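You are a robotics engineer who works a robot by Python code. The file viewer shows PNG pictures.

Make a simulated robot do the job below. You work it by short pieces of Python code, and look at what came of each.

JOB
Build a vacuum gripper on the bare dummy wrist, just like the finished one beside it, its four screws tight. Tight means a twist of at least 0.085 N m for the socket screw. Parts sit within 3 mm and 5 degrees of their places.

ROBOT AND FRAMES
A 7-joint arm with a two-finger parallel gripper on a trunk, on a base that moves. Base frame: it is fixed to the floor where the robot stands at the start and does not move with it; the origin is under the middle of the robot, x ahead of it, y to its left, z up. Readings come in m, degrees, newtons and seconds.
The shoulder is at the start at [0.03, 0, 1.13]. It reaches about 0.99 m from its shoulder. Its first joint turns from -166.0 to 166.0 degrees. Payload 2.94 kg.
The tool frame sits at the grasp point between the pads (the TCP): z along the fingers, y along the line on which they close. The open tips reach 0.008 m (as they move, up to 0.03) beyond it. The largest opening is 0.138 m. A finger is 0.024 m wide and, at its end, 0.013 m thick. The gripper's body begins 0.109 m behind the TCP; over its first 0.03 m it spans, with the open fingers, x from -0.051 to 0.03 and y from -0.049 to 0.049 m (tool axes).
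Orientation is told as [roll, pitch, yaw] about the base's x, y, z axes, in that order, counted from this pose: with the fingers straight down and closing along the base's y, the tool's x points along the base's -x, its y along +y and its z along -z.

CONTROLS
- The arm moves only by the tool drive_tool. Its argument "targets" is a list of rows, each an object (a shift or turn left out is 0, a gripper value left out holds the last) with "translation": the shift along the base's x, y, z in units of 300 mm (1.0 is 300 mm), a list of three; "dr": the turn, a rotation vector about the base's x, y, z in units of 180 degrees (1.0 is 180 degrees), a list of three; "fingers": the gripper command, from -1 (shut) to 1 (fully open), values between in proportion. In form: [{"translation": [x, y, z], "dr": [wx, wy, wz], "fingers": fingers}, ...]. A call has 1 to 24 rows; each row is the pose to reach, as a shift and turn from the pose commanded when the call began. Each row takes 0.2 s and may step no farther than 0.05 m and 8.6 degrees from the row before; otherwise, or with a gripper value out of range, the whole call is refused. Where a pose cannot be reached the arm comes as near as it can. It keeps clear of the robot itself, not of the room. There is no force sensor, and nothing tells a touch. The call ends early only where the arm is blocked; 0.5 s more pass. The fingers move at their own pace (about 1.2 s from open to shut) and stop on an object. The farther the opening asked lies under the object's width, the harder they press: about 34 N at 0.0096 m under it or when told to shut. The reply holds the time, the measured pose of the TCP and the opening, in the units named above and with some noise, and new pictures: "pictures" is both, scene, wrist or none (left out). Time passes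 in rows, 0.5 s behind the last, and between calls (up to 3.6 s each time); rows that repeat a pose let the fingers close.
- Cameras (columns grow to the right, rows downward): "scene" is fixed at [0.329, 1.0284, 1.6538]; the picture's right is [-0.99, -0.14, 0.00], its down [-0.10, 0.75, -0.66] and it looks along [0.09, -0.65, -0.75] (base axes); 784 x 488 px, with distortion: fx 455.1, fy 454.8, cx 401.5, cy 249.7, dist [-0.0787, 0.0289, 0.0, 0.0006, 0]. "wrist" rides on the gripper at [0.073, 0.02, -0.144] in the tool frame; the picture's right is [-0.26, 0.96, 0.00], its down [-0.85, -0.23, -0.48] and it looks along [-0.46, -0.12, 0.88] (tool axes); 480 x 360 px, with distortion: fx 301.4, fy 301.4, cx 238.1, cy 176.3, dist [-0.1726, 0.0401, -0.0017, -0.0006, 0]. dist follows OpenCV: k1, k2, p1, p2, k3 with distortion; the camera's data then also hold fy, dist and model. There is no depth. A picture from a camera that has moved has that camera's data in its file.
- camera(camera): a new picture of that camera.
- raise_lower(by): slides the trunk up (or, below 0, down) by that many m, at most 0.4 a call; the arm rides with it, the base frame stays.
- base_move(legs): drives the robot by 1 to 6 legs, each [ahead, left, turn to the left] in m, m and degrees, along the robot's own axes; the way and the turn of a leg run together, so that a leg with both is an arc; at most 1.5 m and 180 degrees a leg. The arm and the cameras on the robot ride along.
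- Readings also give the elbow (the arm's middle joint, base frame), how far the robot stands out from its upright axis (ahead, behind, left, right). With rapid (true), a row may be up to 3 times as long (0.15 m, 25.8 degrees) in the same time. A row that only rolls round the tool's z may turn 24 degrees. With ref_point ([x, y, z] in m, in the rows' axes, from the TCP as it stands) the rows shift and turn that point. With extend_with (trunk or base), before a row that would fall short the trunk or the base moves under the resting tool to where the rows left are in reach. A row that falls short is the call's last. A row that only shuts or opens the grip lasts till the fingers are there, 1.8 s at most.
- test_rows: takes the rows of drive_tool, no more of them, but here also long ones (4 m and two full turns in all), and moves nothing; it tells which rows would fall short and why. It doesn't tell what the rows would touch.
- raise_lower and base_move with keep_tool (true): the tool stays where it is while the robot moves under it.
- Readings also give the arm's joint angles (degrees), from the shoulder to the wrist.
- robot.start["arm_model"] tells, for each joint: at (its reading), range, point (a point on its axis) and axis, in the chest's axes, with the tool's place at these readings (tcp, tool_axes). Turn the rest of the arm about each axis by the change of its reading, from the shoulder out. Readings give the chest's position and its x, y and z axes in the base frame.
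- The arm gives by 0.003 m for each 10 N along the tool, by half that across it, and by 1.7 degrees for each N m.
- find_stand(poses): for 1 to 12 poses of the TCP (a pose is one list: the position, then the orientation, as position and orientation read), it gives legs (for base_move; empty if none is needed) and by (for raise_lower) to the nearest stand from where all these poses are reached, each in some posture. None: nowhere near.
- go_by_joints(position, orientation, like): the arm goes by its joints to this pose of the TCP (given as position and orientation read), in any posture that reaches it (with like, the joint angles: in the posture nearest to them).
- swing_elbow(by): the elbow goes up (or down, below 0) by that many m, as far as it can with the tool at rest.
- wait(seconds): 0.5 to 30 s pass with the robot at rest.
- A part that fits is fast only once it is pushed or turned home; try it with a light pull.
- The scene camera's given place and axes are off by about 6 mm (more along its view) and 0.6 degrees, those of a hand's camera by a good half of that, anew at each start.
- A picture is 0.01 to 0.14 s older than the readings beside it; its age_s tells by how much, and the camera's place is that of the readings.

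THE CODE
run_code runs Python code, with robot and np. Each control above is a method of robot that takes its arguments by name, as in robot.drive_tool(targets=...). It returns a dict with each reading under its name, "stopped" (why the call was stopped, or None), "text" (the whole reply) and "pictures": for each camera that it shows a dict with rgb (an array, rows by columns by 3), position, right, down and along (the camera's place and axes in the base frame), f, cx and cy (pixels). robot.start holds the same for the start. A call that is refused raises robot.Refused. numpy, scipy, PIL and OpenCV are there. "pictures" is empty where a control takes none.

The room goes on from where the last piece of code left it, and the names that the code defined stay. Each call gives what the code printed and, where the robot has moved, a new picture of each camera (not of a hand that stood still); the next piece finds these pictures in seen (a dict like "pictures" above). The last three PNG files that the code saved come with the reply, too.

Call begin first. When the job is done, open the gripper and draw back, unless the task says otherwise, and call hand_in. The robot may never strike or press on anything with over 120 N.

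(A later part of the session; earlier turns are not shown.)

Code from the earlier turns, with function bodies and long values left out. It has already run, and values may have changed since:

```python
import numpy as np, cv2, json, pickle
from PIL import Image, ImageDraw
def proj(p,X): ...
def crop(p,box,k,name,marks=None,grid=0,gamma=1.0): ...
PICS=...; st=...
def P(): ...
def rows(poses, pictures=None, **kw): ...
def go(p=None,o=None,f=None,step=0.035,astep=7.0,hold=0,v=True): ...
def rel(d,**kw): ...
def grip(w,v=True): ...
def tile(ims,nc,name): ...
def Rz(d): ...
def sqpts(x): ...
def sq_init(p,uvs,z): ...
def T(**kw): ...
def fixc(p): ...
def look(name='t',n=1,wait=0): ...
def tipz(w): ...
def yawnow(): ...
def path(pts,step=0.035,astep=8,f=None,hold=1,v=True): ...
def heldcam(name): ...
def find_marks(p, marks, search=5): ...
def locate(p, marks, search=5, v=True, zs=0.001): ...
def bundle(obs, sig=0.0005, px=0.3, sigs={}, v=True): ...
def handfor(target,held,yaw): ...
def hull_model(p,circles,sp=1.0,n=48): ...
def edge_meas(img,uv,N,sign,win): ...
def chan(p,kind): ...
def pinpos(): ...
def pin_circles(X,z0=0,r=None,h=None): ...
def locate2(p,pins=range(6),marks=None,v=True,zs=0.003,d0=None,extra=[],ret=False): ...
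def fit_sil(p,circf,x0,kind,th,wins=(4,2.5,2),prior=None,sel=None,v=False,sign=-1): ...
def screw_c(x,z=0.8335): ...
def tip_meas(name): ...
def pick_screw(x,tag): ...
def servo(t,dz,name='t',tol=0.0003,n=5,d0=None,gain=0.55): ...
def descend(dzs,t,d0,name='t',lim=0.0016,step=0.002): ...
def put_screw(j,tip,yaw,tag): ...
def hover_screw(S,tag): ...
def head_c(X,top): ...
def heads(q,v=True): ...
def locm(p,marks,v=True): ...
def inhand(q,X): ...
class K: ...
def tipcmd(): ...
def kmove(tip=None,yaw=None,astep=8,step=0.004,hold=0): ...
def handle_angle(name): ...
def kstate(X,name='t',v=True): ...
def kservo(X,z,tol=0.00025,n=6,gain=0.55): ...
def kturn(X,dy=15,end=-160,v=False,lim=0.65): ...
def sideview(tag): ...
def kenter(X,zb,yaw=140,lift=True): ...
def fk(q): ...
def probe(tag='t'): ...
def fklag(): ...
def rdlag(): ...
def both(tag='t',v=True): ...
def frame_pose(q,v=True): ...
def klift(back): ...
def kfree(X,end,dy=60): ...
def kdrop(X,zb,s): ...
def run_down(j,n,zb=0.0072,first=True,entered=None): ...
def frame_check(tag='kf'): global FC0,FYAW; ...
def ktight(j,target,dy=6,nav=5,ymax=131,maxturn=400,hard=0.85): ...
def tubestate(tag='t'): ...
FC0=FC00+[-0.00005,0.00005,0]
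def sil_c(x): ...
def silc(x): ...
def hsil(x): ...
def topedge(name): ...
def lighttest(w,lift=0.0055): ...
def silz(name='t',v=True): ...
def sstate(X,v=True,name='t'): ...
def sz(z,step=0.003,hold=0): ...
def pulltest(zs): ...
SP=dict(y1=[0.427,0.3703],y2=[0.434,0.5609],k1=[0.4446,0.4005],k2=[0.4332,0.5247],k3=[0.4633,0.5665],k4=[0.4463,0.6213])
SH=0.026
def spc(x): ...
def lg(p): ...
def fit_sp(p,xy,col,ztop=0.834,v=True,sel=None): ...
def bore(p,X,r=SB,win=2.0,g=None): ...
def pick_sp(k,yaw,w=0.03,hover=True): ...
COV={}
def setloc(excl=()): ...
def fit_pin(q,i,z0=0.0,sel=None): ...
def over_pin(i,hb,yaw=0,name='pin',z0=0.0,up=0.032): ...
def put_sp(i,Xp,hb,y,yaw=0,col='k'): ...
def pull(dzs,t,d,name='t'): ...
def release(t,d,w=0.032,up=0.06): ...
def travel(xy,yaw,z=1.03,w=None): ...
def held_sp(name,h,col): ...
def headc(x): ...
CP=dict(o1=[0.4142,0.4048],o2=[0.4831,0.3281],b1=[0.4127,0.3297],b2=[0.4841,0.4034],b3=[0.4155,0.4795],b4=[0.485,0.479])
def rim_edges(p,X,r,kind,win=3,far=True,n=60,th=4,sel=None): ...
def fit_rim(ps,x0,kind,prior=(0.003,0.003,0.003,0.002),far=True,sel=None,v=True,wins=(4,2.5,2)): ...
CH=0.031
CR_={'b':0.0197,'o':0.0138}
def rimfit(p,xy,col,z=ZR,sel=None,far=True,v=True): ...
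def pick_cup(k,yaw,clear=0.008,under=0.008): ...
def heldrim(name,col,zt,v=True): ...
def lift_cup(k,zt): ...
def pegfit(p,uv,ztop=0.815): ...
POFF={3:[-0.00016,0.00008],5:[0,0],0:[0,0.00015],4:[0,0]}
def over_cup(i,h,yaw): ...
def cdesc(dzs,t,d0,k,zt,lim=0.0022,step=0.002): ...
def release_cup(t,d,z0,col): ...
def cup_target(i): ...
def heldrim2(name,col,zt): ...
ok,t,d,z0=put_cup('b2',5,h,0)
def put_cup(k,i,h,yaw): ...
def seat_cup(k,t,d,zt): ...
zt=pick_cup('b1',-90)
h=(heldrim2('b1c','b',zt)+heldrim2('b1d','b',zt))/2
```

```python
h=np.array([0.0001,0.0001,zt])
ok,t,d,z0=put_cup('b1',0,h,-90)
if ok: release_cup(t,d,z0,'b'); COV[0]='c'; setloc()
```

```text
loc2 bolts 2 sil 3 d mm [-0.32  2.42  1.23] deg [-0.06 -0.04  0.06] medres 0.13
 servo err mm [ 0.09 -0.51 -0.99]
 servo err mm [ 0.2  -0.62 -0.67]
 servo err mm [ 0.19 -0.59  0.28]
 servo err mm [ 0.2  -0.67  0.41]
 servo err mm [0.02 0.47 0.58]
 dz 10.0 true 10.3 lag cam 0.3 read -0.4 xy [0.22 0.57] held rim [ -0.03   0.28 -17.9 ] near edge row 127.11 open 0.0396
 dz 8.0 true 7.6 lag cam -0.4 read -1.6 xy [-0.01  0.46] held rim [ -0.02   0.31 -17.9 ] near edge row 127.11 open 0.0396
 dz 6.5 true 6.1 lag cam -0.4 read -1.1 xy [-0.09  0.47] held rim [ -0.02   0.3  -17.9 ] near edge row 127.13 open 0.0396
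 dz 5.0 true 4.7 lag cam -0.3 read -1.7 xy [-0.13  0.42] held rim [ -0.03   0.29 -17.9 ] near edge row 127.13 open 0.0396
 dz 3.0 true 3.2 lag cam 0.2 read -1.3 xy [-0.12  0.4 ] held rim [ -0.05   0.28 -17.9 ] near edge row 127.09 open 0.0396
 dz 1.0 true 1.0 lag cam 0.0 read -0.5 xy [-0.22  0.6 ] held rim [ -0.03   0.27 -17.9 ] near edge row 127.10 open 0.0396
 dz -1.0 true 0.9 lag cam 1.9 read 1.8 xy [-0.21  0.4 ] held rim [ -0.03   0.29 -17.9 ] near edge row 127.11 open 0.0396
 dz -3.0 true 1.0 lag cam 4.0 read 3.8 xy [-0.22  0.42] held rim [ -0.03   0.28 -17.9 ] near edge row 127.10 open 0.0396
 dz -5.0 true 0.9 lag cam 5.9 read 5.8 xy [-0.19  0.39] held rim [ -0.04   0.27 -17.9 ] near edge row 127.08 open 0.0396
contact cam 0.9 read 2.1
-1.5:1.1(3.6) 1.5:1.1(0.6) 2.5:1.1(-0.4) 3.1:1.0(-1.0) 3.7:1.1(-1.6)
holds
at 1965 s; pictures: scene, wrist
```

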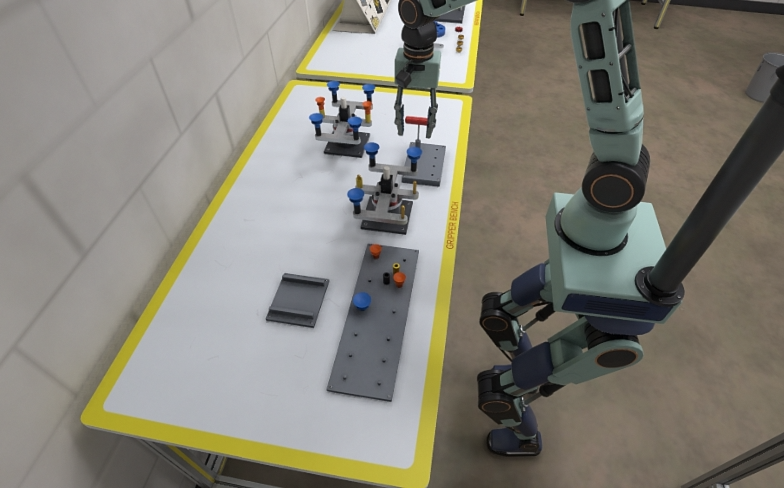

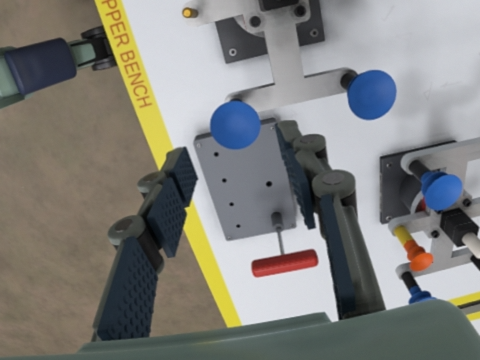

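```python
travel(CP['o1'],-35,z=1.04,w=0.04)
zt=pick_cup('o1',-35,clear=0.006); h=lift_cup('o1',zt); h=(heldrim2('o1c','o',zt)+heldrim2('o1d','o',zt))/2
hc=heldcam('o1b'); fit_rim([hc],[0,0,zt,0.014],'orange',prior=(0.003,0.003,0.00005,0.002),far=False,sel=lambda uv:uv[:,1]>146)
```

```text
rim [414.13 403.85 839.    13.88] n [37] res 0.09
 off [-0.33  0.41]
held pos [0.4152, 0.4051, 0.8566] ori [0.1, 0.2, -34.8] open 0.0273 err mm [1.1 1.2 0.2] deg [0.2 0.1 0.2] q [-6.8, 29.7, 4.5, 123.3, -4.6, 27.2, 49.5] chest 1.1288 
 held rim [ -0.42  -0.01 -17.5 ] near edge row 129.94 open 0.0401
 held rim [ -0.44   0.14 -17.5 ] near edge row 129.91 open 0.0273
 lag -0.6 lag 0.1 lag 0.6 held rim [ -0.64   0.2  -17.5 ] near edge row 129.39 open 0.0273
 rim [ -0.55   0.17 -17.5   13.99] n [15] res 0.03
 rim [ -0.75   0.17 -17.5   13.99] n [16] res 0.07
 rim [ -0.46   0.1  -17.5   13.93] n [42] res 0.07
at 1978 s; pictures: scene, wrist, a.png
```

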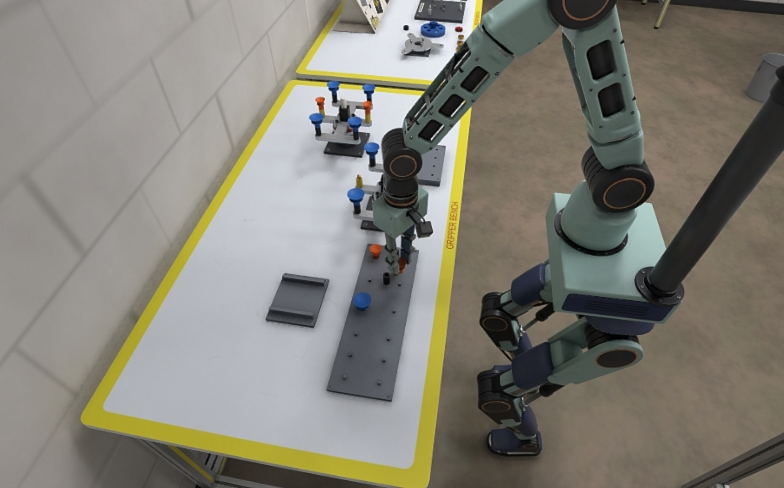

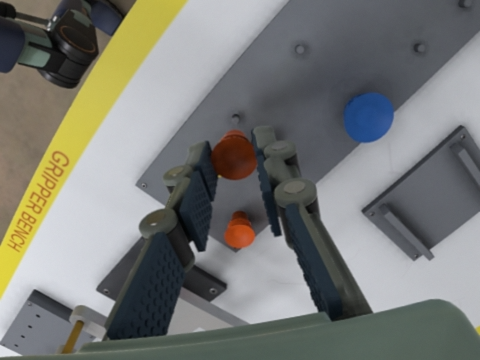

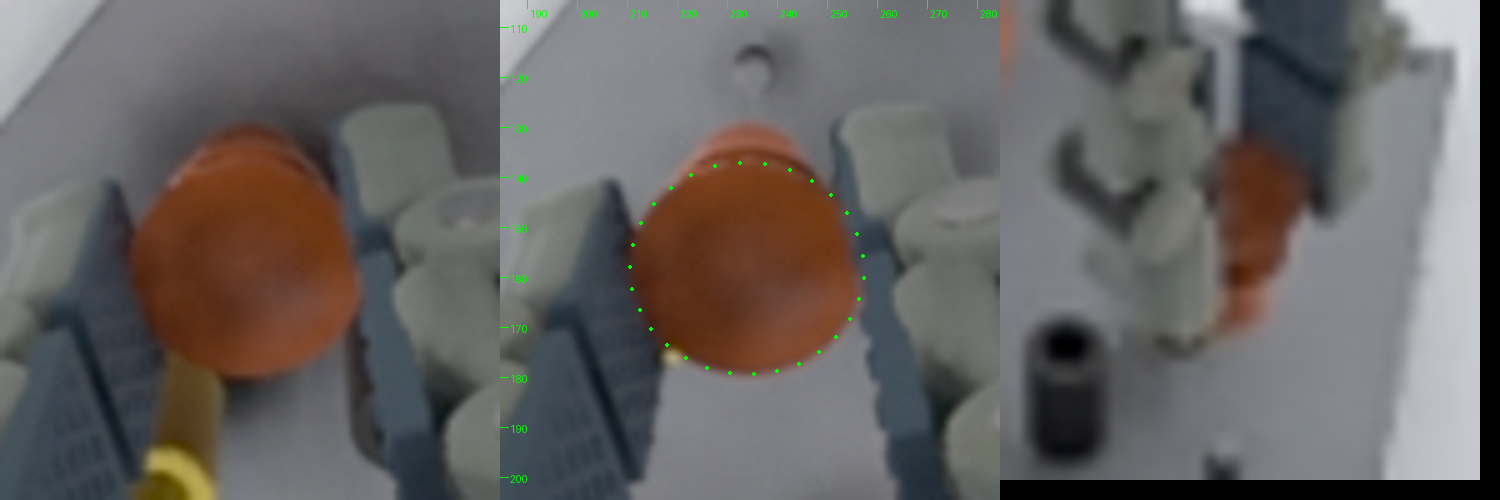

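```python
h=np.array([-0.00055,0.0001,zt])
ok,t,d,z0=put_cup('o1',4,h,0)
if ok: release_cup(t,d,z0,'o'); COV[4]='c'; setloc()
```

```text
loc2 bolts 2 sil 3 d mm [0.12 1.66 0.92] deg [-0.17 -0.09 -0.  ] medres 0.07
 servo err mm [-0.7   0.3  -0.57]
 servo err mm [ 0.37 -0.15 -0.24]
 servo err mm [ 0.3  -0.05 -0.59]
 servo err mm [0.25 0.   0.58]
 dz 10.0 true 10.0 lag cam -0.0 read 0.1 xy [-0.65 -0.18] held rim [ -0.82   0.29 -17.5 ] near edge row 130.20 open 0.0273
 dz 8.0 true 9.7 lag cam 1.7 read 1.9 xy [-0.56 -0.14] held rim [ -0.79   0.27 -17.5 ] near edge row 113.13 open 0.0273
 dz 6.5 true 6.1 lag cam -0.4 read -0.5 xy [-0.61 -0.04] held rim [ -0.76   0.37 -17.5 ] near edge row 114.73 open 0.0273
 dz 5.0 true 4.4 lag cam -0.6 read -0.9 xy [-0.7   0.02] held rim [ -0.79   0.47 -17.5 ] near edge row 115.28 open 0.0273
 dz 3.0 true 2.3 lag cam -0.7 read -1.3 xy [-0.28  0.22] held rim [ -0.78   0.34 -17.5 ] near edge row 115.91 open 0.0273
 dz 1.0 true 1.2 lag cam 0.2 read 0.2 xy [-0.56  0.22] held rim [ -0.81   0.39 -17.5 ] near edge row 128.74 open 0.0273
 dz -1.0 true 1.2 lag cam 2.2 read 2.2 xy [-0.54  0.19] held rim [ -0.78   0.35 -17.5 ] near edge row 116.88 open 0.0273
 dz -3.0 true 1.3 lag cam 4.3 read 4.1 xy [-0.56  0.19] held rim [ -0.82   0.36 -17.5 ] near edge row 128.66 open 0.0273
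 dz -5.0 true 1.3 lag cam 6.3 read 6.1 xy [-0.54  0.17] held rim [ -0.78   0.4  -17.5 ] near edge row 128.64 open 0.0273
contact cam 1.3 read 1.8
-1.5:1.1(3.3) 1.5:1.2(0.3) 2.5:1.2(-0.7) 3.1:1.2(-1.3) 3.7:1.3(-1.9)
holds
at 1995 s; pictures: scene, wrist
```

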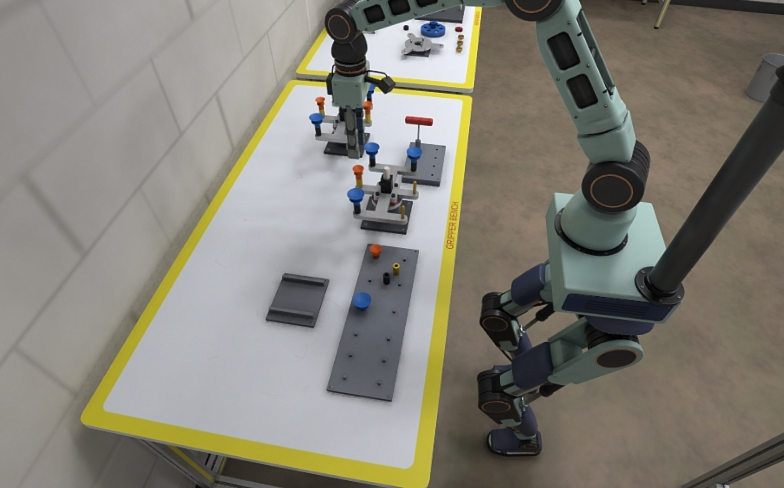

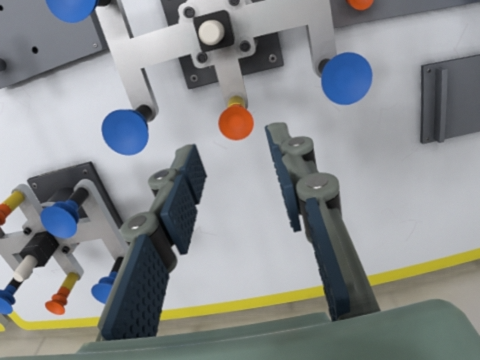

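```python
SP.update(k1=[0.4448,0.4002],y1=[0.427,0.370])
travel(SP['k1'],45,z=1.04,w=0.03); h=pick_sp('k1',45)
hb=held_sp('k1d',h,'k')-[0,0,SH]
Xp,y,q=over_pin(2,hb,90); POFF[2]=list((Xp-pinpos()[2])[:2])
X,N=hull_model(q,pin_circles(Xp),sp=2)
crop(q,(195,85,275,185),6,'b.png',gamma=0.7,marks=proj(q,X))
```

```text
bore [445.12 400.19 834.  ] dr 0.04 sd 0.16 sil [445.12 400.17 834.01   7.8 ] (np.int64(95), 95, np.float64(0.08970431322362062))
 off [ 0.32 -0.18] dr 0.24 sd 0.26
held pos [0.4448, 0.4012, 0.8485] ori [0.0, 0.1, 45.1] open 0.0159 err mm [-0.3  1.  -0.5] deg [-0.1  0.1  0.1] q [0.8, 34.2, 12.3, 117.5, -14.2, 29.8, -23.3] chest 1.1281 
 held top [  0.06   0.28 -14.75] sd 0.58
 held top lifted [  0.02   0.23 -14.75] sd 0.58 open 0.0159
 held sil [ -0.07  -0.04 -14.75   7.75] (np.int64(35), 110, np.float64(0.04237398813260995))
loc2 bolts 2 sil 4 d mm [ 0.43  1.55 -1.01] deg [-0.27 -0.14  0.02] medres 0.13
 pin 2 off mm [0.05 0.07] (np.int64(55), 55, np.float64(0.20761908968012224))
at 2009 s; pictures: scene, wrist, a.png, b.png
```

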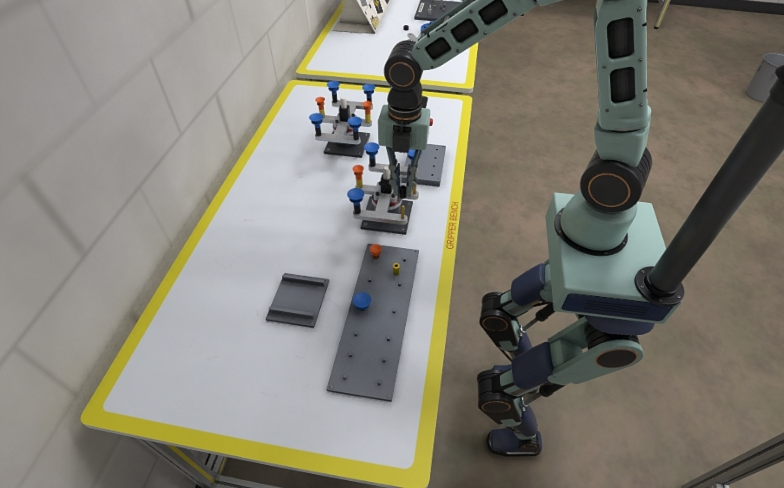

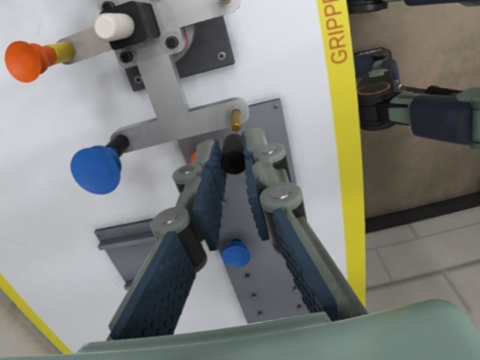

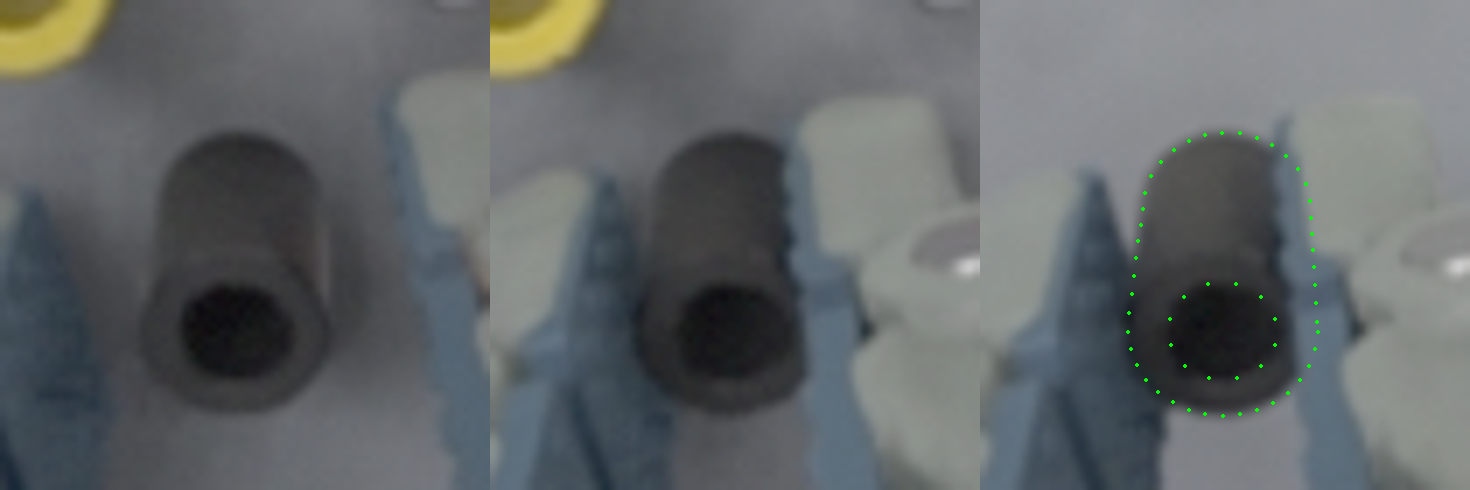

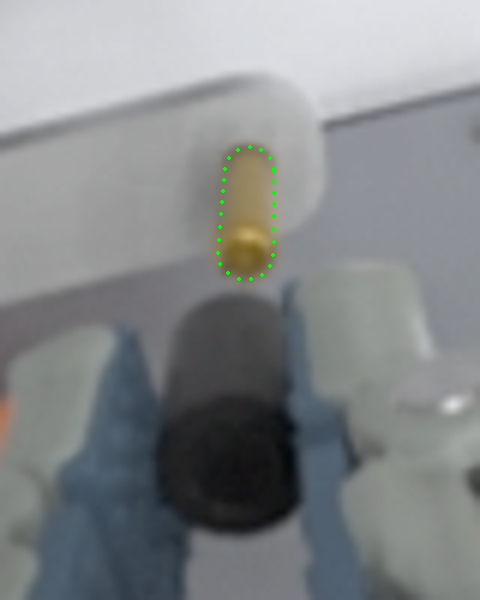

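```python
ok,t,d=put_sp(2,Xp,hb,y,90)
assert ok
release(t,d); COV[2]='k'
look('t'); crop(PICS['t'],(195,85,275,185),6,'b.png',gamma=0.7)
travel(SP['y1'],90,z=1.03); h=pick_sp('y1',90)
hb=held_sp('y1d',h,'y')-[0,0,SH]
Xp,y,q=over_pin(1,hb,90,up=0.036); POFF[1]=list((Xp-pinpos()[1])[:2])
```

```text
servo err mm [-0.39 -0.18  0.44]
 servo err mm [-0.35 -0.11  0.58]
 servo err mm [-0.2  -0.12 -0.4 ]
 dz 38.0 true 38.0 lag cam 0.0 read -0.1 xy [ 0.32 -0.1 ] [-0.2, 0.0, 89.9] 0.0159
 dz 36.0 true 36.8 lag cam 0.8 read -0.4 xy [ 0.44 -0.22] [-0.2, 0.0, 89.9] 0.0159
 dz 34.0 true 34.1 lag cam 0.1 read 0.3 xy [ 0.4  -0.19] [-0.2, 0.0, 89.9] 0.0159
 dz 31.0 true 30.9 lag cam -0.1 read 0.5 xy [0.34 0.02] [-0.1, 0.0, 89.9] 0.0159
 dz 27.0 true 26.9 lag cam -0.1 read 1.9 xy [ 0.18 -0.04] [-0.2, 0.0, 89.9] 0.0159
 dz 20.0 true 20.7 lag cam 0.7 read 0.8 xy [0.38 0.01] [-0.2, 0.0, 89.9] 0.0159
 dz 12.0 true 12.0 lag cam -0.0 read 1.0 xy [0.48 0.37] [-0.2, 0.0, 89.9] 0.0159
 dz 5.0 true 4.5 lag cam -0.5 read 0.4 xy [0.06 0.14] [-0.2, 0.0, 89.9] 0.0159
 dz 2.0 true 1.8 lag cam -0.2 read -1.2 xy [ 0.   -0.02] [-0.2, 0.0, 89.9] 0.0159
 dz 0.0 true -0.5 lag cam -0.5 read -0.6 xy [0.24 0.12] [-0.2, 0.0, 89.9] 0.0159
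 dz -2.0 true -0.5 lag cam 1.5 read 1.4 xy [0.16 0.21] [-0.2, 0.0, 89.9] 0.0159
 dz -4.0 true -0.6 lag cam 3.4 read 3.4 xy [0.27 0.19] [-0.2, 0.1, 89.9] 0.0159
bore [427.38 370.47 834.  ] dr 0.16 sd 0.30 sil [427.43 370.27 834.01   7.85] (np.int64(95), 95, np.float64(0.12546855811766022))
 off [ 0.06 -0.26] dr 0.15 sd 0.26
held pos [0.4275, 0.3712, 0.8476] ori [-0.1, 0.1, 90.0] open 0.0157 err mm [ 0.1  0.8 -1.4] deg [-0.1 -0.1  0. ] q [8.3, 32.7, 16.5, 121.9, -19.4, 27.8, -66.9] chest 1.1294 
 held top [ -0.23   0.69 -14.3 ] sd 0.66
 held top lifted [ -0.32  -0.11 -14.3 ] sd 0.37 open 0.0157
 held sil [ -0.35  -0.01 -14.3    7.91] (np.int64(36), 112, np.float64(0.10722404589947133))
loc2 bolts 4 sil 5 d mm [ 0.21  1.34 -0.41] deg [ 0.   0.1 -0. ] medres 0.15
 pin 1 off mm [0.08 0.18] (np.int64(54), 54, np.float64(0.23894220237775698))
at 2036 s; pictures: scene, wrist, b.png, a.png
```

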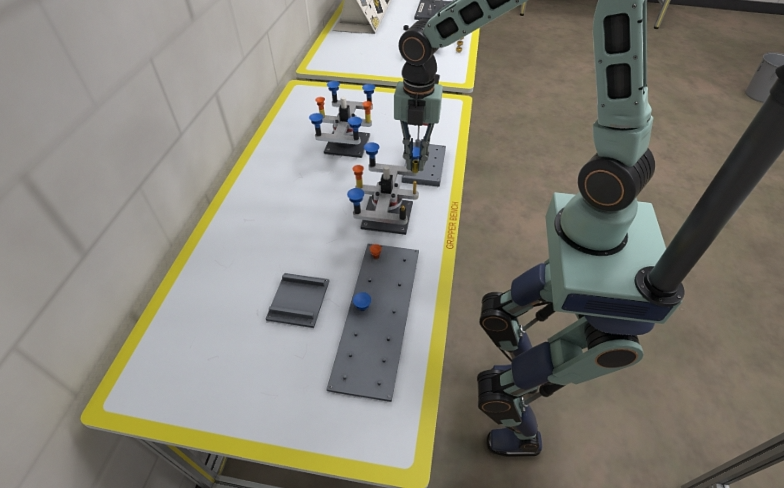

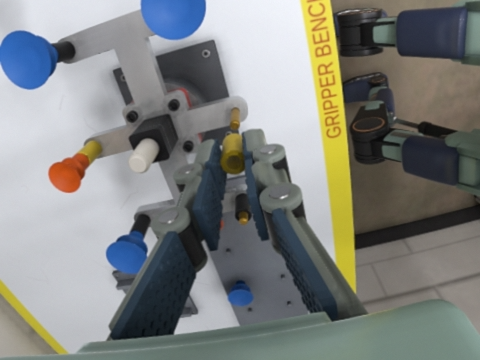

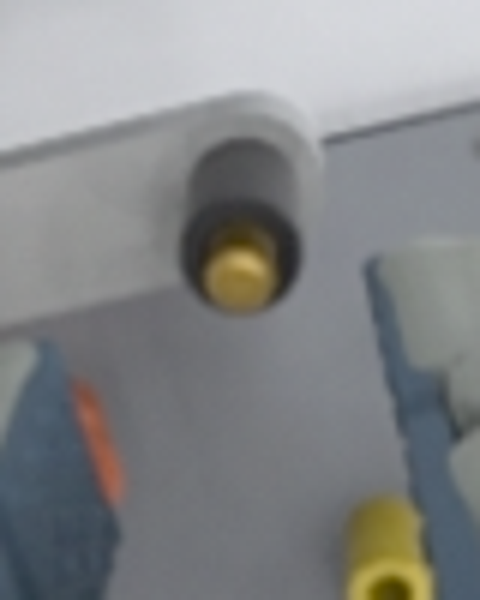

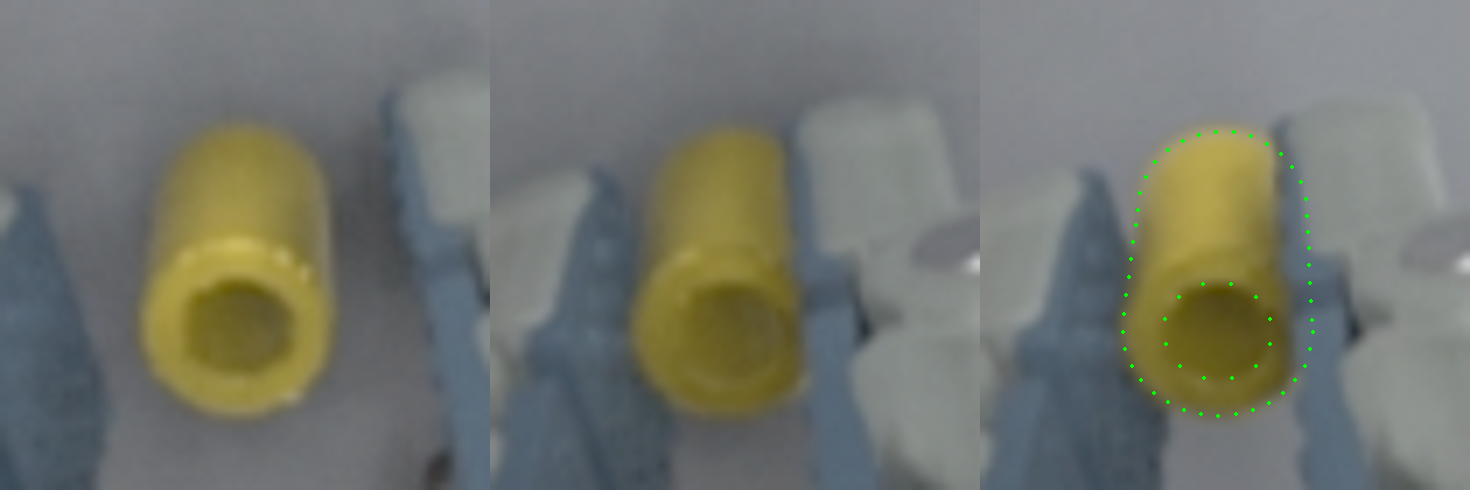

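```python
ok,t,d=put_sp(1,Xp,hb,y,90,col='y')
assert ok
release(t,d,w=0.03,up=0.07); COV[1]='y'; setloc()
look('t'); crop(PICS['t'],(195,85,275,185),6,'b.png',gamma=0.7)
CP['o2']=[0.4831,0.3285]
travel(CP['o2'],-90,z=1.04,w=0.044)
zt=pick_cup('o2',-90); h=lift_cup('o2',zt); h=(heldrim2('o2c','o',zt)+heldrim2('o2d','o',zt))/2
hc=heldcam('o2b'); fit_rim([hc],[0,0,zt,0.014],'orange',prior=(0.003,0.003,0.00005,0.002),far=False,sel=lambda uv:uv[:,1]>146)
```

```text
servo err mm [-0.61  0.82 -0.26]
 servo err mm [ 0.14 -0.21  0.29]
 dz 38.0 true 37.9 lag cam -0.1 read -0.1 xy [ 0.12 -0.19] [0.0, 0.1, 90.0] 0.0157
 dz 36.0 true 37.1 lag cam 1.1 read 1.7 xy [ 0.04 -0.79] [0.0, 0.0, 90.0] 0.0157
 dz 34.0 true 34.4 lag cam 0.4 read 0.8 xy [ 0.36 -0.49] [-0.1, 0.1, 90.0] 0.0157
 dz 31.0 true 31.0 lag cam 0.0 read 1.3 xy [ 0.39 -0.45] [-0.1, 0.1, 90.0] 0.0157
 dz 27.0 true 26.5 lag cam -0.5 read -0.1 xy [ 0.29 -0.51] [0.0, 0.1, 90.0] 0.0157
 dz 20.0 true 19.6 lag cam -0.4 read 0.4 xy [ 0.19 -0.45] [0.0, 0.1, 90.0] 0.0157
 dz 12.0 true 11.5 lag cam -0.5 read 0.7 xy [ 0.32 -0.53] [0.0, 0.1, 90.0] 0.0157
 dz 5.0 true 4.9 lag cam -0.1 read -0.2 xy [ 0.28 -0.49] [0.0, 0.1, 90.0] 0.0157
 dz 2.0 true 1.8 lag cam -0.2 read 0.8 xy [ 0.31 -0.5 ] [0.0, 0.1, 90.0] 0.0157
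 dz 0.0 true -0.2 lag cam -0.2 read -0.7 xy [ 0.3  -0.45] [-0.1, 0.1, 90.0] 0.0157
 dz -2.0 true -0.2 lag cam 1.8 read 1.3 xy [ 0.17 -0.49] [-0.1, 0.1, 90.0] 0.0157
 dz -4.0 true -0.1 lag cam 3.9 read 3.3 xy [ 0.13 -0.52] [-0.1, 0.1, 90.0] 0.0157
 rim [482.69 328.24 839.    13.85] n [37] res 0.05
 off [ 0.12 -0.2 ]
held pos [0.4835, 0.329, 0.8565] ori [-0.2, -0.1, -90.0] open 0.0275 err mm [0.8 0.8 0.1] deg [-0.1  0.2 -0. ] q [-1.1, 35.7, -1.5, 110.9, 1.3, 33.4, 88.7] chest 1.129 
 held rim [  0.23   0.03 -17.45] near edge row 130.45 open 0.044
 held rim [  0.13   0.25 -17.45] near edge row 130.35 open 0.0275
 lag 0.5 lag -0.0 lag -0.1 held rim [ -0.23   0.37 -17.45] near edge row 130.08 open 0.0275
 rim [  0.01   0.25 -17.45  13.98] n [16] res 0.06
 rim [ -0.37   0.34 -17.45  13.98] n [16] res 0.06
 rim [  0.2    0.13 -17.45  13.94] n [44] res 0.06
at 2065 s; pictures: scene, wrist, b.png, a.png
```

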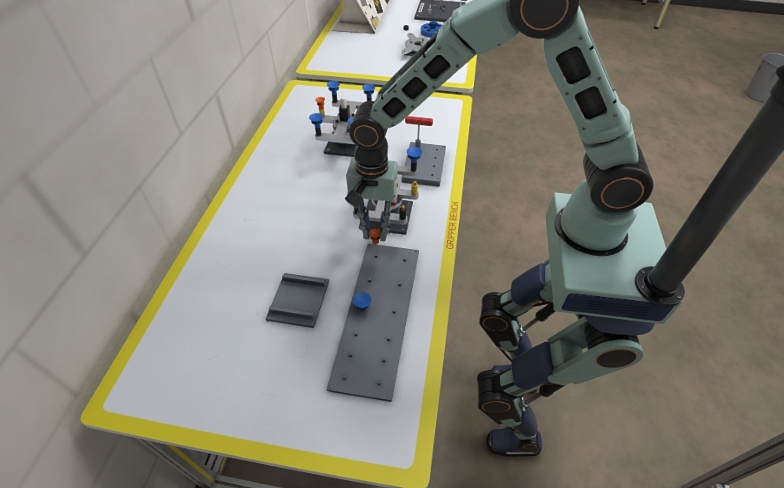

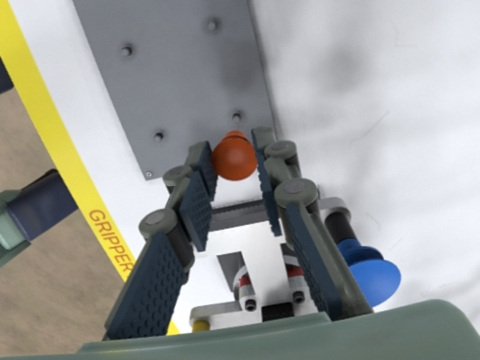

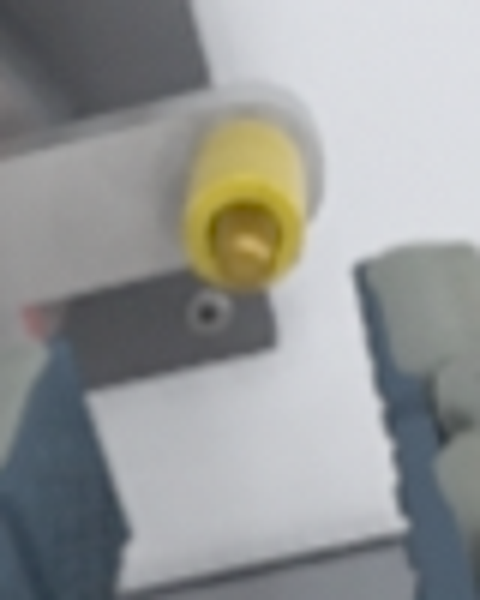

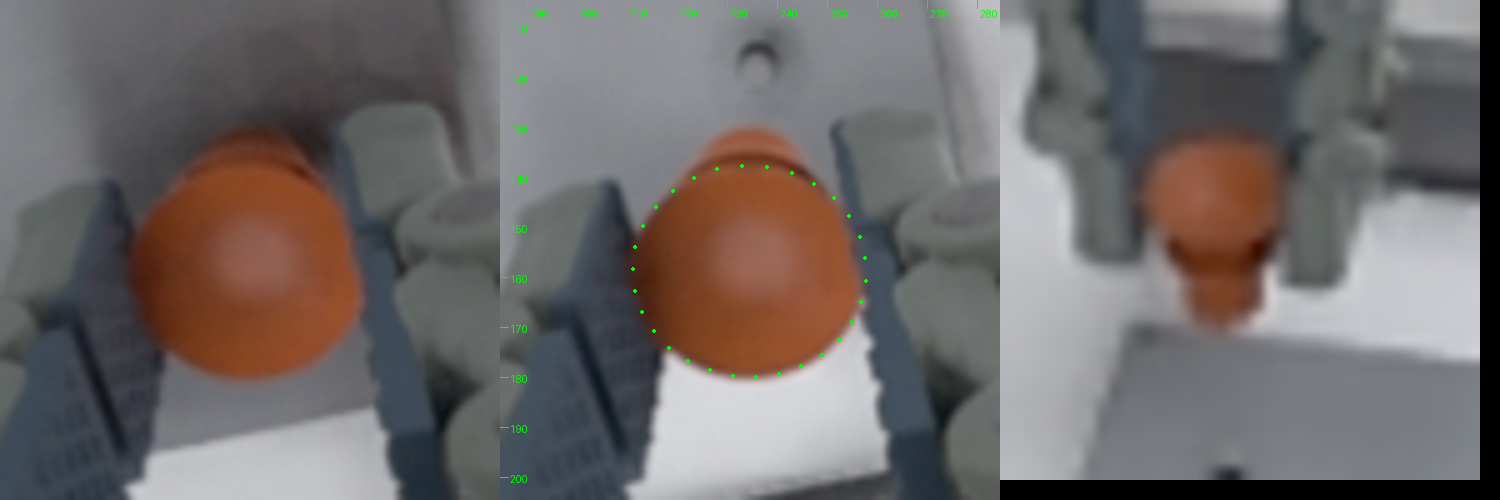

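```python
h=np.array([0.0001,0.0001,zt])
ok,t,d,z0=put_cup('o2',1,h,90)
if ok: release_cup(t,d,z0,'o'); COV[1]='c'; setloc()
```

```text
loc2 bolts 2 sil 4 d mm [ 0.23  1.67 -0.8 ] deg [-0.05 -0.05  0.12] medres 0.10
 servo err mm [-0.31 -0.23 -0.21]
 servo err mm [-0.12 -0.12 -0.31]
 dz 10.0 true 11.0 lag cam 1.0 read 1.2 xy [-0.43  0.01] held rim [ -0.22   0.16 -17.45] near edge row 112.08 open 0.0275
 dz 8.0 true 8.5 lag cam 0.5 read 0.3 xy [-0.25 -0.01] held rim [ -0.22   0.24 -17.45] near edge row 113.07 open 0.0275
 dz 6.5 true 7.2 lag cam 0.7 read 1.7 xy [-0.18 -0.04] held rim [ -0.23   0.14 -17.45] near edge row 113.65 open 0.0275
 dz 5.0 true 5.8 lag cam 0.8 read 1.3 xy [-0.17 -0.11] held rim [ -0.27   0.09 -17.45] near edge row 114.22 open 0.0275
 dz 3.0 true 3.2 lag cam 0.2 read 0.0 xy [-0.15 -0.07] held rim [ -0.19   0.21 -17.45] near edge row 115.11 open 0.0275
 dz 1.0 true 1.2 lag cam 0.2 read -0.5 xy [-0.29 -0.05] held rim [ -0.28   0.08 -17.45] near edge row 115.91 open 0.0275
 dz -1.0 true -0.0 lag cam 1.0 read 0.7 xy [-0.35 -0.02] held rim [ -0.28   0.06 -17.45] near edge row 116.26 open 0.0275
 dz -3.0 true -0.0 lag cam 3.0 read 2.8 xy [-0.43 -0.11] held rim [ -0.2    0.22 -17.45] near edge row 116.58 open 0.0275
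 dz -5.0 true 0.3 lag cam 5.3 read 4.8 xy [-0.04 -0.35] held rim [ -0.27   0.05 -17.45] near edge row 116.56 open 0.0275
 dz -6.5 true 0.2 lag cam 6.7 read 6.3 xy [ 0.05 -0.36] held rim [ -0.26   0.12 -17.45] near edge row 116.63 open 0.0275
contact cam 0.2 read -1.4
-3.6:0.2(2.2) -0.6:0.4(-0.6) 0.4:0.4(-1.6) 1.0:0.4(-2.2) 1.6:0.4(-2.8)
holds
at 2085 s; pictures: scene, wrist
```

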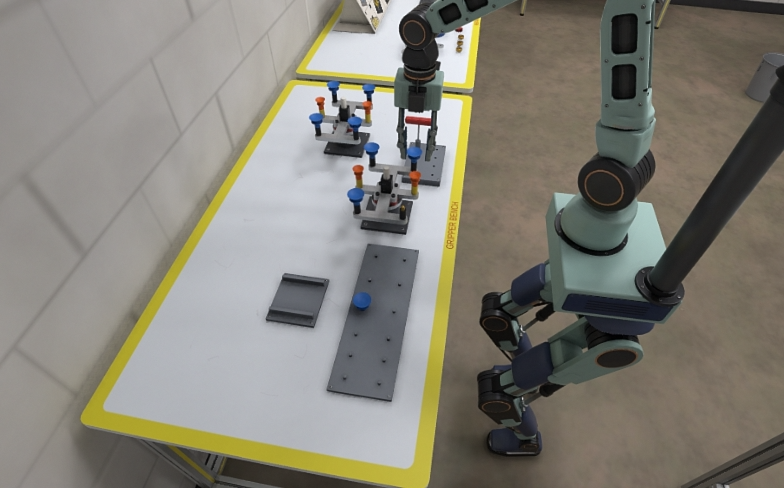

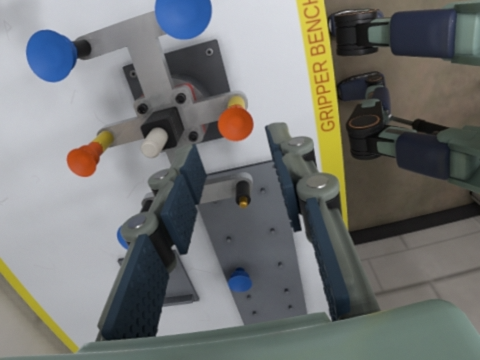

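```python
travel(CP['b4'],90,z=1.04,w=0.056)
zt=pick_cup('b4',90); h=lift_cup('b4',zt); h=(heldrim2('b4c','b',zt)+heldrim2('b4d','b',zt))/2
```

```text
rim [485.78 477.93 839.    19.91] n [37] res 0.06
 off [0.09 0.16]
held pos [0.485, 0.4781, 0.8558] ori [0.0, -0.1, 90.2] open 0.0398 err mm [-0.8  0.2 -0.6] deg [0.1 0.  0.2] q [-3.0, 39.9, 18.9, 105.6, -19.8, 37.7, -56.7] chest 1.1296 
 held rim [ -0.11  -0.   -17.1 ] near edge row 126.70 open 0.0563
 held rim [ -0.18   0.02 -17.1 ] near edge row 126.30 open 0.0398
 lag -0.4 lag -1.1 lag -0.2 held rim [ -0.17   0.3  -17.1 ] near edge row 126.27 open 0.0398
 rim [ -0.07   0.05 -17.1   19.9 ] n [21] res 0.09
 rim [ -0.05   0.27 -17.1   19.9 ] n [21] res 0.09
at 2097 s; pictures: scene, wrist, a.png
```

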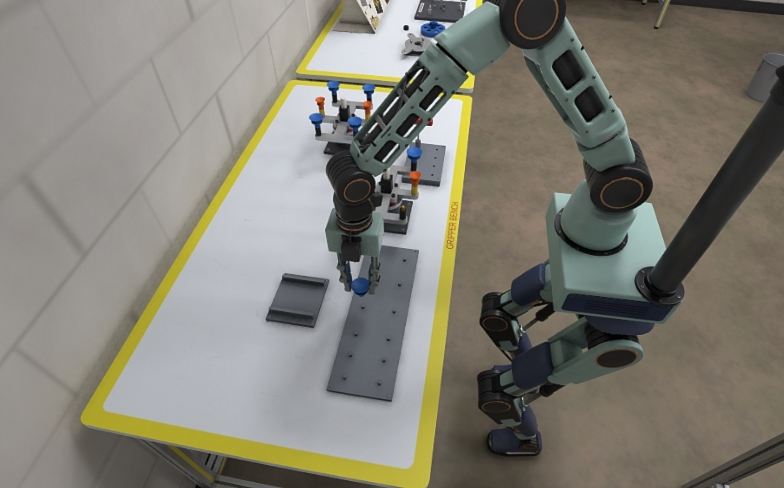

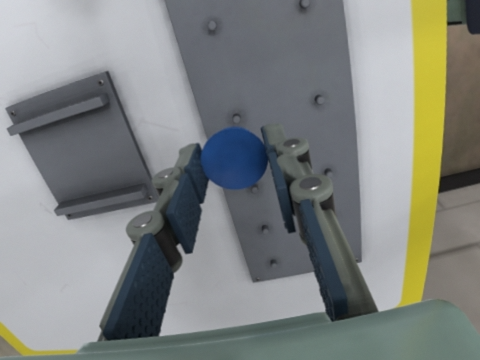

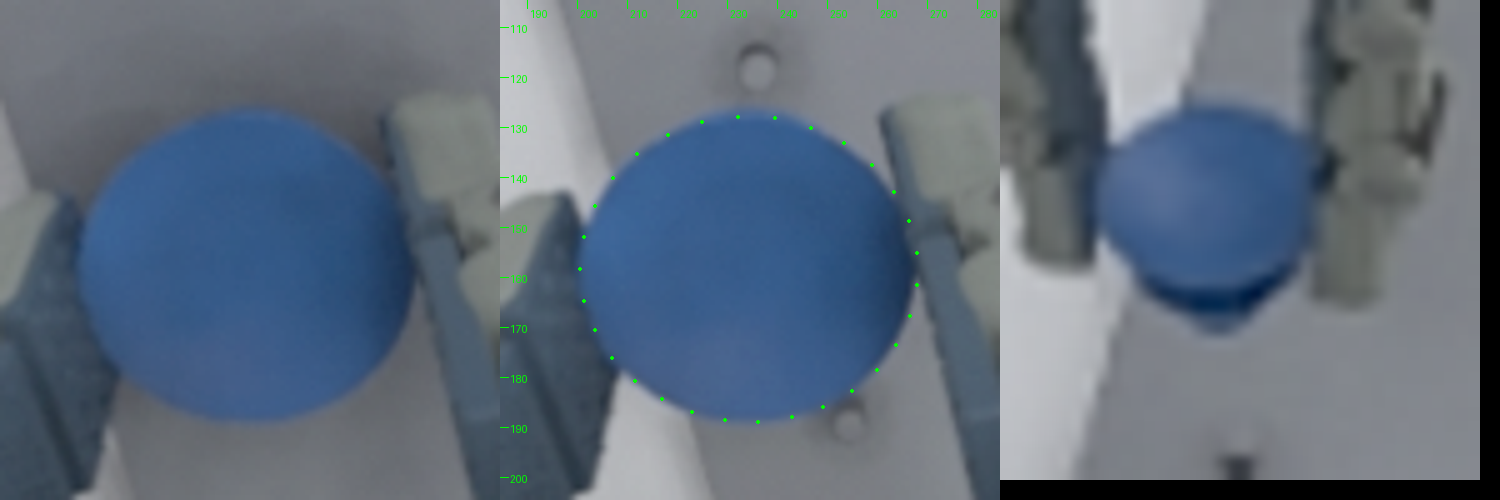

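```python
def seat_cup(k,t,d,zt):
    hit,tr=cdesc([0.001,-0.001,-0.003,-0.005,-0.0065],t,d,k,zt,lim=0.0055)
    zc=tr[2]-t[2]; zr=P()[2]+d[2]-t[2]; z0=(zc+d[2]+zr)/2; print('contact cam %.1f read %.1f d0 %.1f'%(zc*1000,zr*1000,d[2]*1000))
    if zc>0.003: print('TOO HIGH'); return False,t,d,z0
    o=pull([z0-0.003,z0,z0+0.001,z0+0.0017,z0+0.0024],t,d)
    ok=(o[:,0]+o[:,2]).max()<zr*1000+0.5 and o[-1,1]<zc*1000+1.1
    print('holds' if ok else 'LOOSE?'); return ok,t,d,z0
h=np.array([-0.0001,0.0001,zt])
ok,t,d,z0=put_cup('b4',2,h,90)
if ok: release_cup(t,d,z0,'b'); COV[2]='c'; setloc()
```

```text
loc2 bolts 2 sil 3 d mm [ 0.41  1.43 -1.43] deg [-0.22 -0.04  0.09] medres 0.14
 servo err mm [-0.25  0.32  0.41]
 servo err mm [-0.25  0.2   0.78]
 servo err mm [-0.22  0.18 -0.06]
 dz 10.0 true 10.1 lag cam 0.1 read 1.2 xy [ 0.16 -0.67] held rim [ -0.23   0.   -17.1 ] near edge row 126.14 open 0.0398
 dz 8.0 true 9.1 lag cam 1.1 read 2.4 xy [ 0.1  -0.73] held rim [ -0.21   0.01 -17.1 ] near edge row 126.15 open 0.0398
 dz 6.5 true 6.8 lag cam 0.3 read 1.6 xy [ 0.27 -0.28] held rim [ -0.19   0.1  -17.1 ] near edge row 126.13 open 0.0398
 dz 5.0 true 5.8 lag cam 0.8 read 1.5 xy [ 0.31 -0.35] held rim [ -0.18   0.09 -17.1 ] near edge row 126.15 open 0.0398
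 dz 3.0 true 3.7 lag cam 0.7 read 0.1 xy [ 0.24 -0.42] held rim [ -0.21   0.12 -17.1 ] near edge row 126.19 open 0.0398
 dz 1.0 true 1.5 lag cam 0.5 read 1.0 xy [ 0.27 -0.36] held rim [ -0.16   0.1  -17.1 ] near edge row 126.20 open 0.0398
 dz -1.0 true -0.3 lag cam 0.7 read 1.3 xy [ 0.36 -0.22] held rim [ -0.21   0.02 -17.1 ] near edge row 126.15 open 0.0398
 dz -3.0 true 0.3 lag cam 3.3 read 3.7 xy [0.17 0.02] held rim [ -0.16   0.1  -17.1 ] near edge row 126.17 open 0.0398
 dz -5.0 true 0.4 lag cam 5.4 read 5.7 xy [0.17 0.09] held rim [ -0.2    0.08 -17.1 ] near edge row 126.15 open 0.0398
 dz -6.5 true 0.4 lag cam 6.9 read 7.2 xy [0.19 0.09] held rim [ -0.23   0.06 -17.1 ] near edge row 126.20 open 0.0398
contact cam 0.4 read -0.1 d0 -0.8
-3.3:0.3(3.1) -0.3:0.2(0.1) 0.7:0.2(-0.9) 1.4:0.2(-1.6) 2.1:0.2(-2.2)
holds
at 2115 s; pictures: scene, wrist
```

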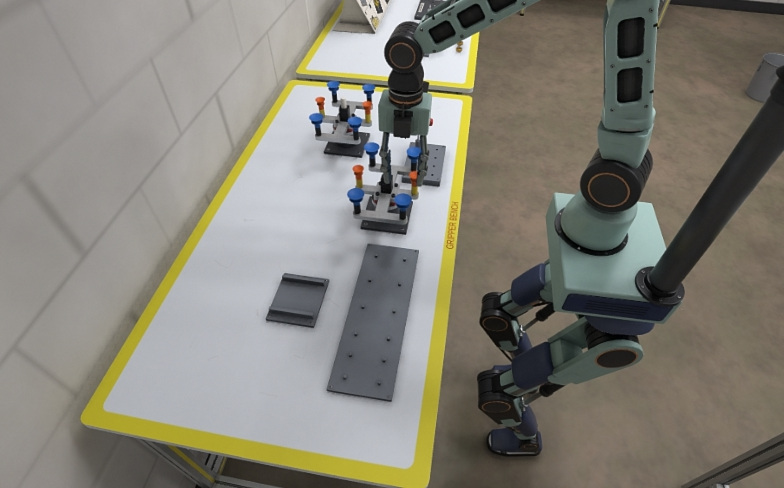

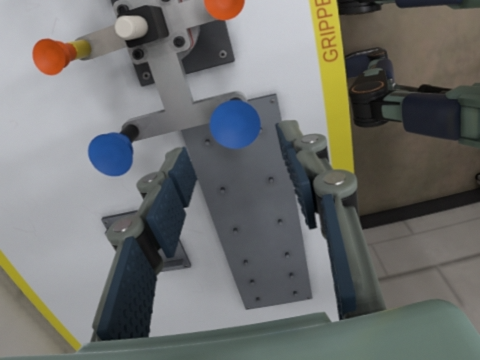

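```python
def retest(i,col,yaw):
    X=cup_target(i)+[0,0,CH+0.0005]; D=2*CR_[col]; t=X+[0,0,0.0175]
    travel(X[:2],yaw,z=1.04,w=D+0.016); go(t+[0,0,0.03],step=0.012,v=False); go(t,step=0.005,v=False)
    for j in range(4):
        p=look('t'); x=rimfit(p,X[:2],col,z=X[2],v=False); e=x[:2]-st.C[:2]; print(' off',(e*1000).round(2))
        assert np.linalg.norm(e)<0.004
        if np.linalg.norm(e)<0.0005 or j==3: break
        rel([e[0]*0.6,e[1]*0.6,0],v=False)
    grip(D+0.004,v=False); grip(D-0.008,v=False); rows([(st.C,st.CR,st.f)]*2)
    d=np.zeros(3); t=st.C.copy(); o=pull([0,-0.003],t,d); z0=(o[-1,1]+o[-1,0]+o[-1,2])/2/1000
    o2=pull([z0,z0+0.001,z0+0.0018,z0+0.0024],t,d)
    ok=(o2[:,0]+o2[:,2]).max()<o[-1,0]+o[-1,2]+0.5 and o2[-1,1]<o[-1,1]+1.1
    print('holds' if ok else 'LOOSE?')
    if ok: release_cup(t,d,z0+0.0005,col)
    return ok,t,d,z0
ok,t,d,z0=retest(0,'b',-90)
```

```text
off [-0.3  -1.43]
 off [-0.2 -1.3]
 off [0.6  0.51]
 off [-0.3   0.53]
0.0:-0.5(-0.4) -3.0:-0.5(2.5)
-0.5:-0.5(0.1) 0.5:-0.5(-0.9) 1.3:-0.4(-1.7) 1.9:-0.4(-2.3)
holds
at 2133 s; pictures: scene, wrist
```

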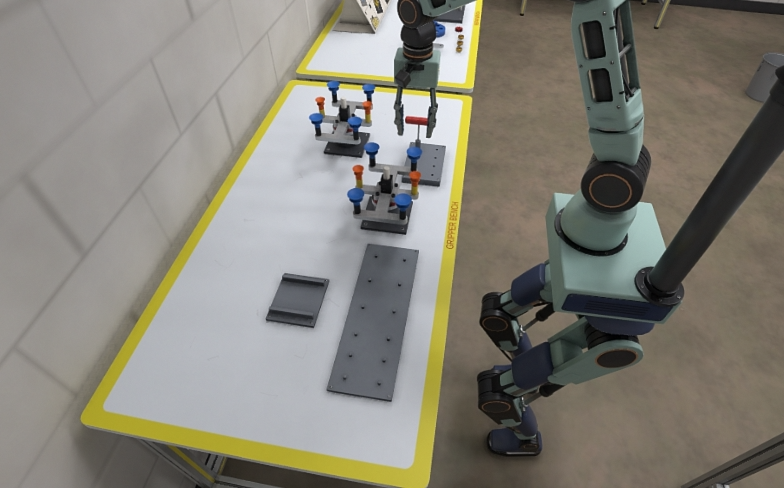

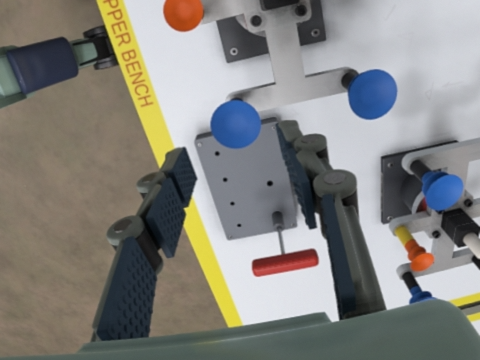

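```python
ok,t,d,z0=retest(4,'o',0)
assert ok
MC=np.array([0.6545,-0.115]); MYC=FC0[:2]
travel(MYC,0,z=1.06,w=0.138)
for nm,c in (('A',MYC),('M',MC)):
    for j,(off,yaw) in enumerate((([0.05,0.0],0),([-0.03,0.0],0),([0.0,0.0],-90),([0,0.0],90))):
        go(np.r_[c+off,1.06],yaw,v=False,step=0.04); look('v%s%d'%(nm,j),n=2)
tile([Image.fromarray(PICS['v%s%d'%(nm,j)]['rgb']).resize((720,540),Image.BICUBIC) for j in (0,1) for nm in 'AM'],2,'a.png')
tile([Image.fromarray(PICS['v%s%d'%(nm,j)]['rgb']).resize((720,540),Image.BICUBIC) for j in (2,3) for nm in 'AM'],2,'b.png')
```

```text
off [-0.27 -1.51]
 off [-0.33 -0.65]
 off [-0.35  0.33]
0.0:-0.0(-0.6) -3.0:0.0(2.4)
-0.3:0.0(-0.3) 0.7:0.0(-1.3) 1.5:0.0(-2.1) 2.1:0.0(-2.7)
holds
at 2174 s; pictures: scene, wrist, a.png, b.png
```

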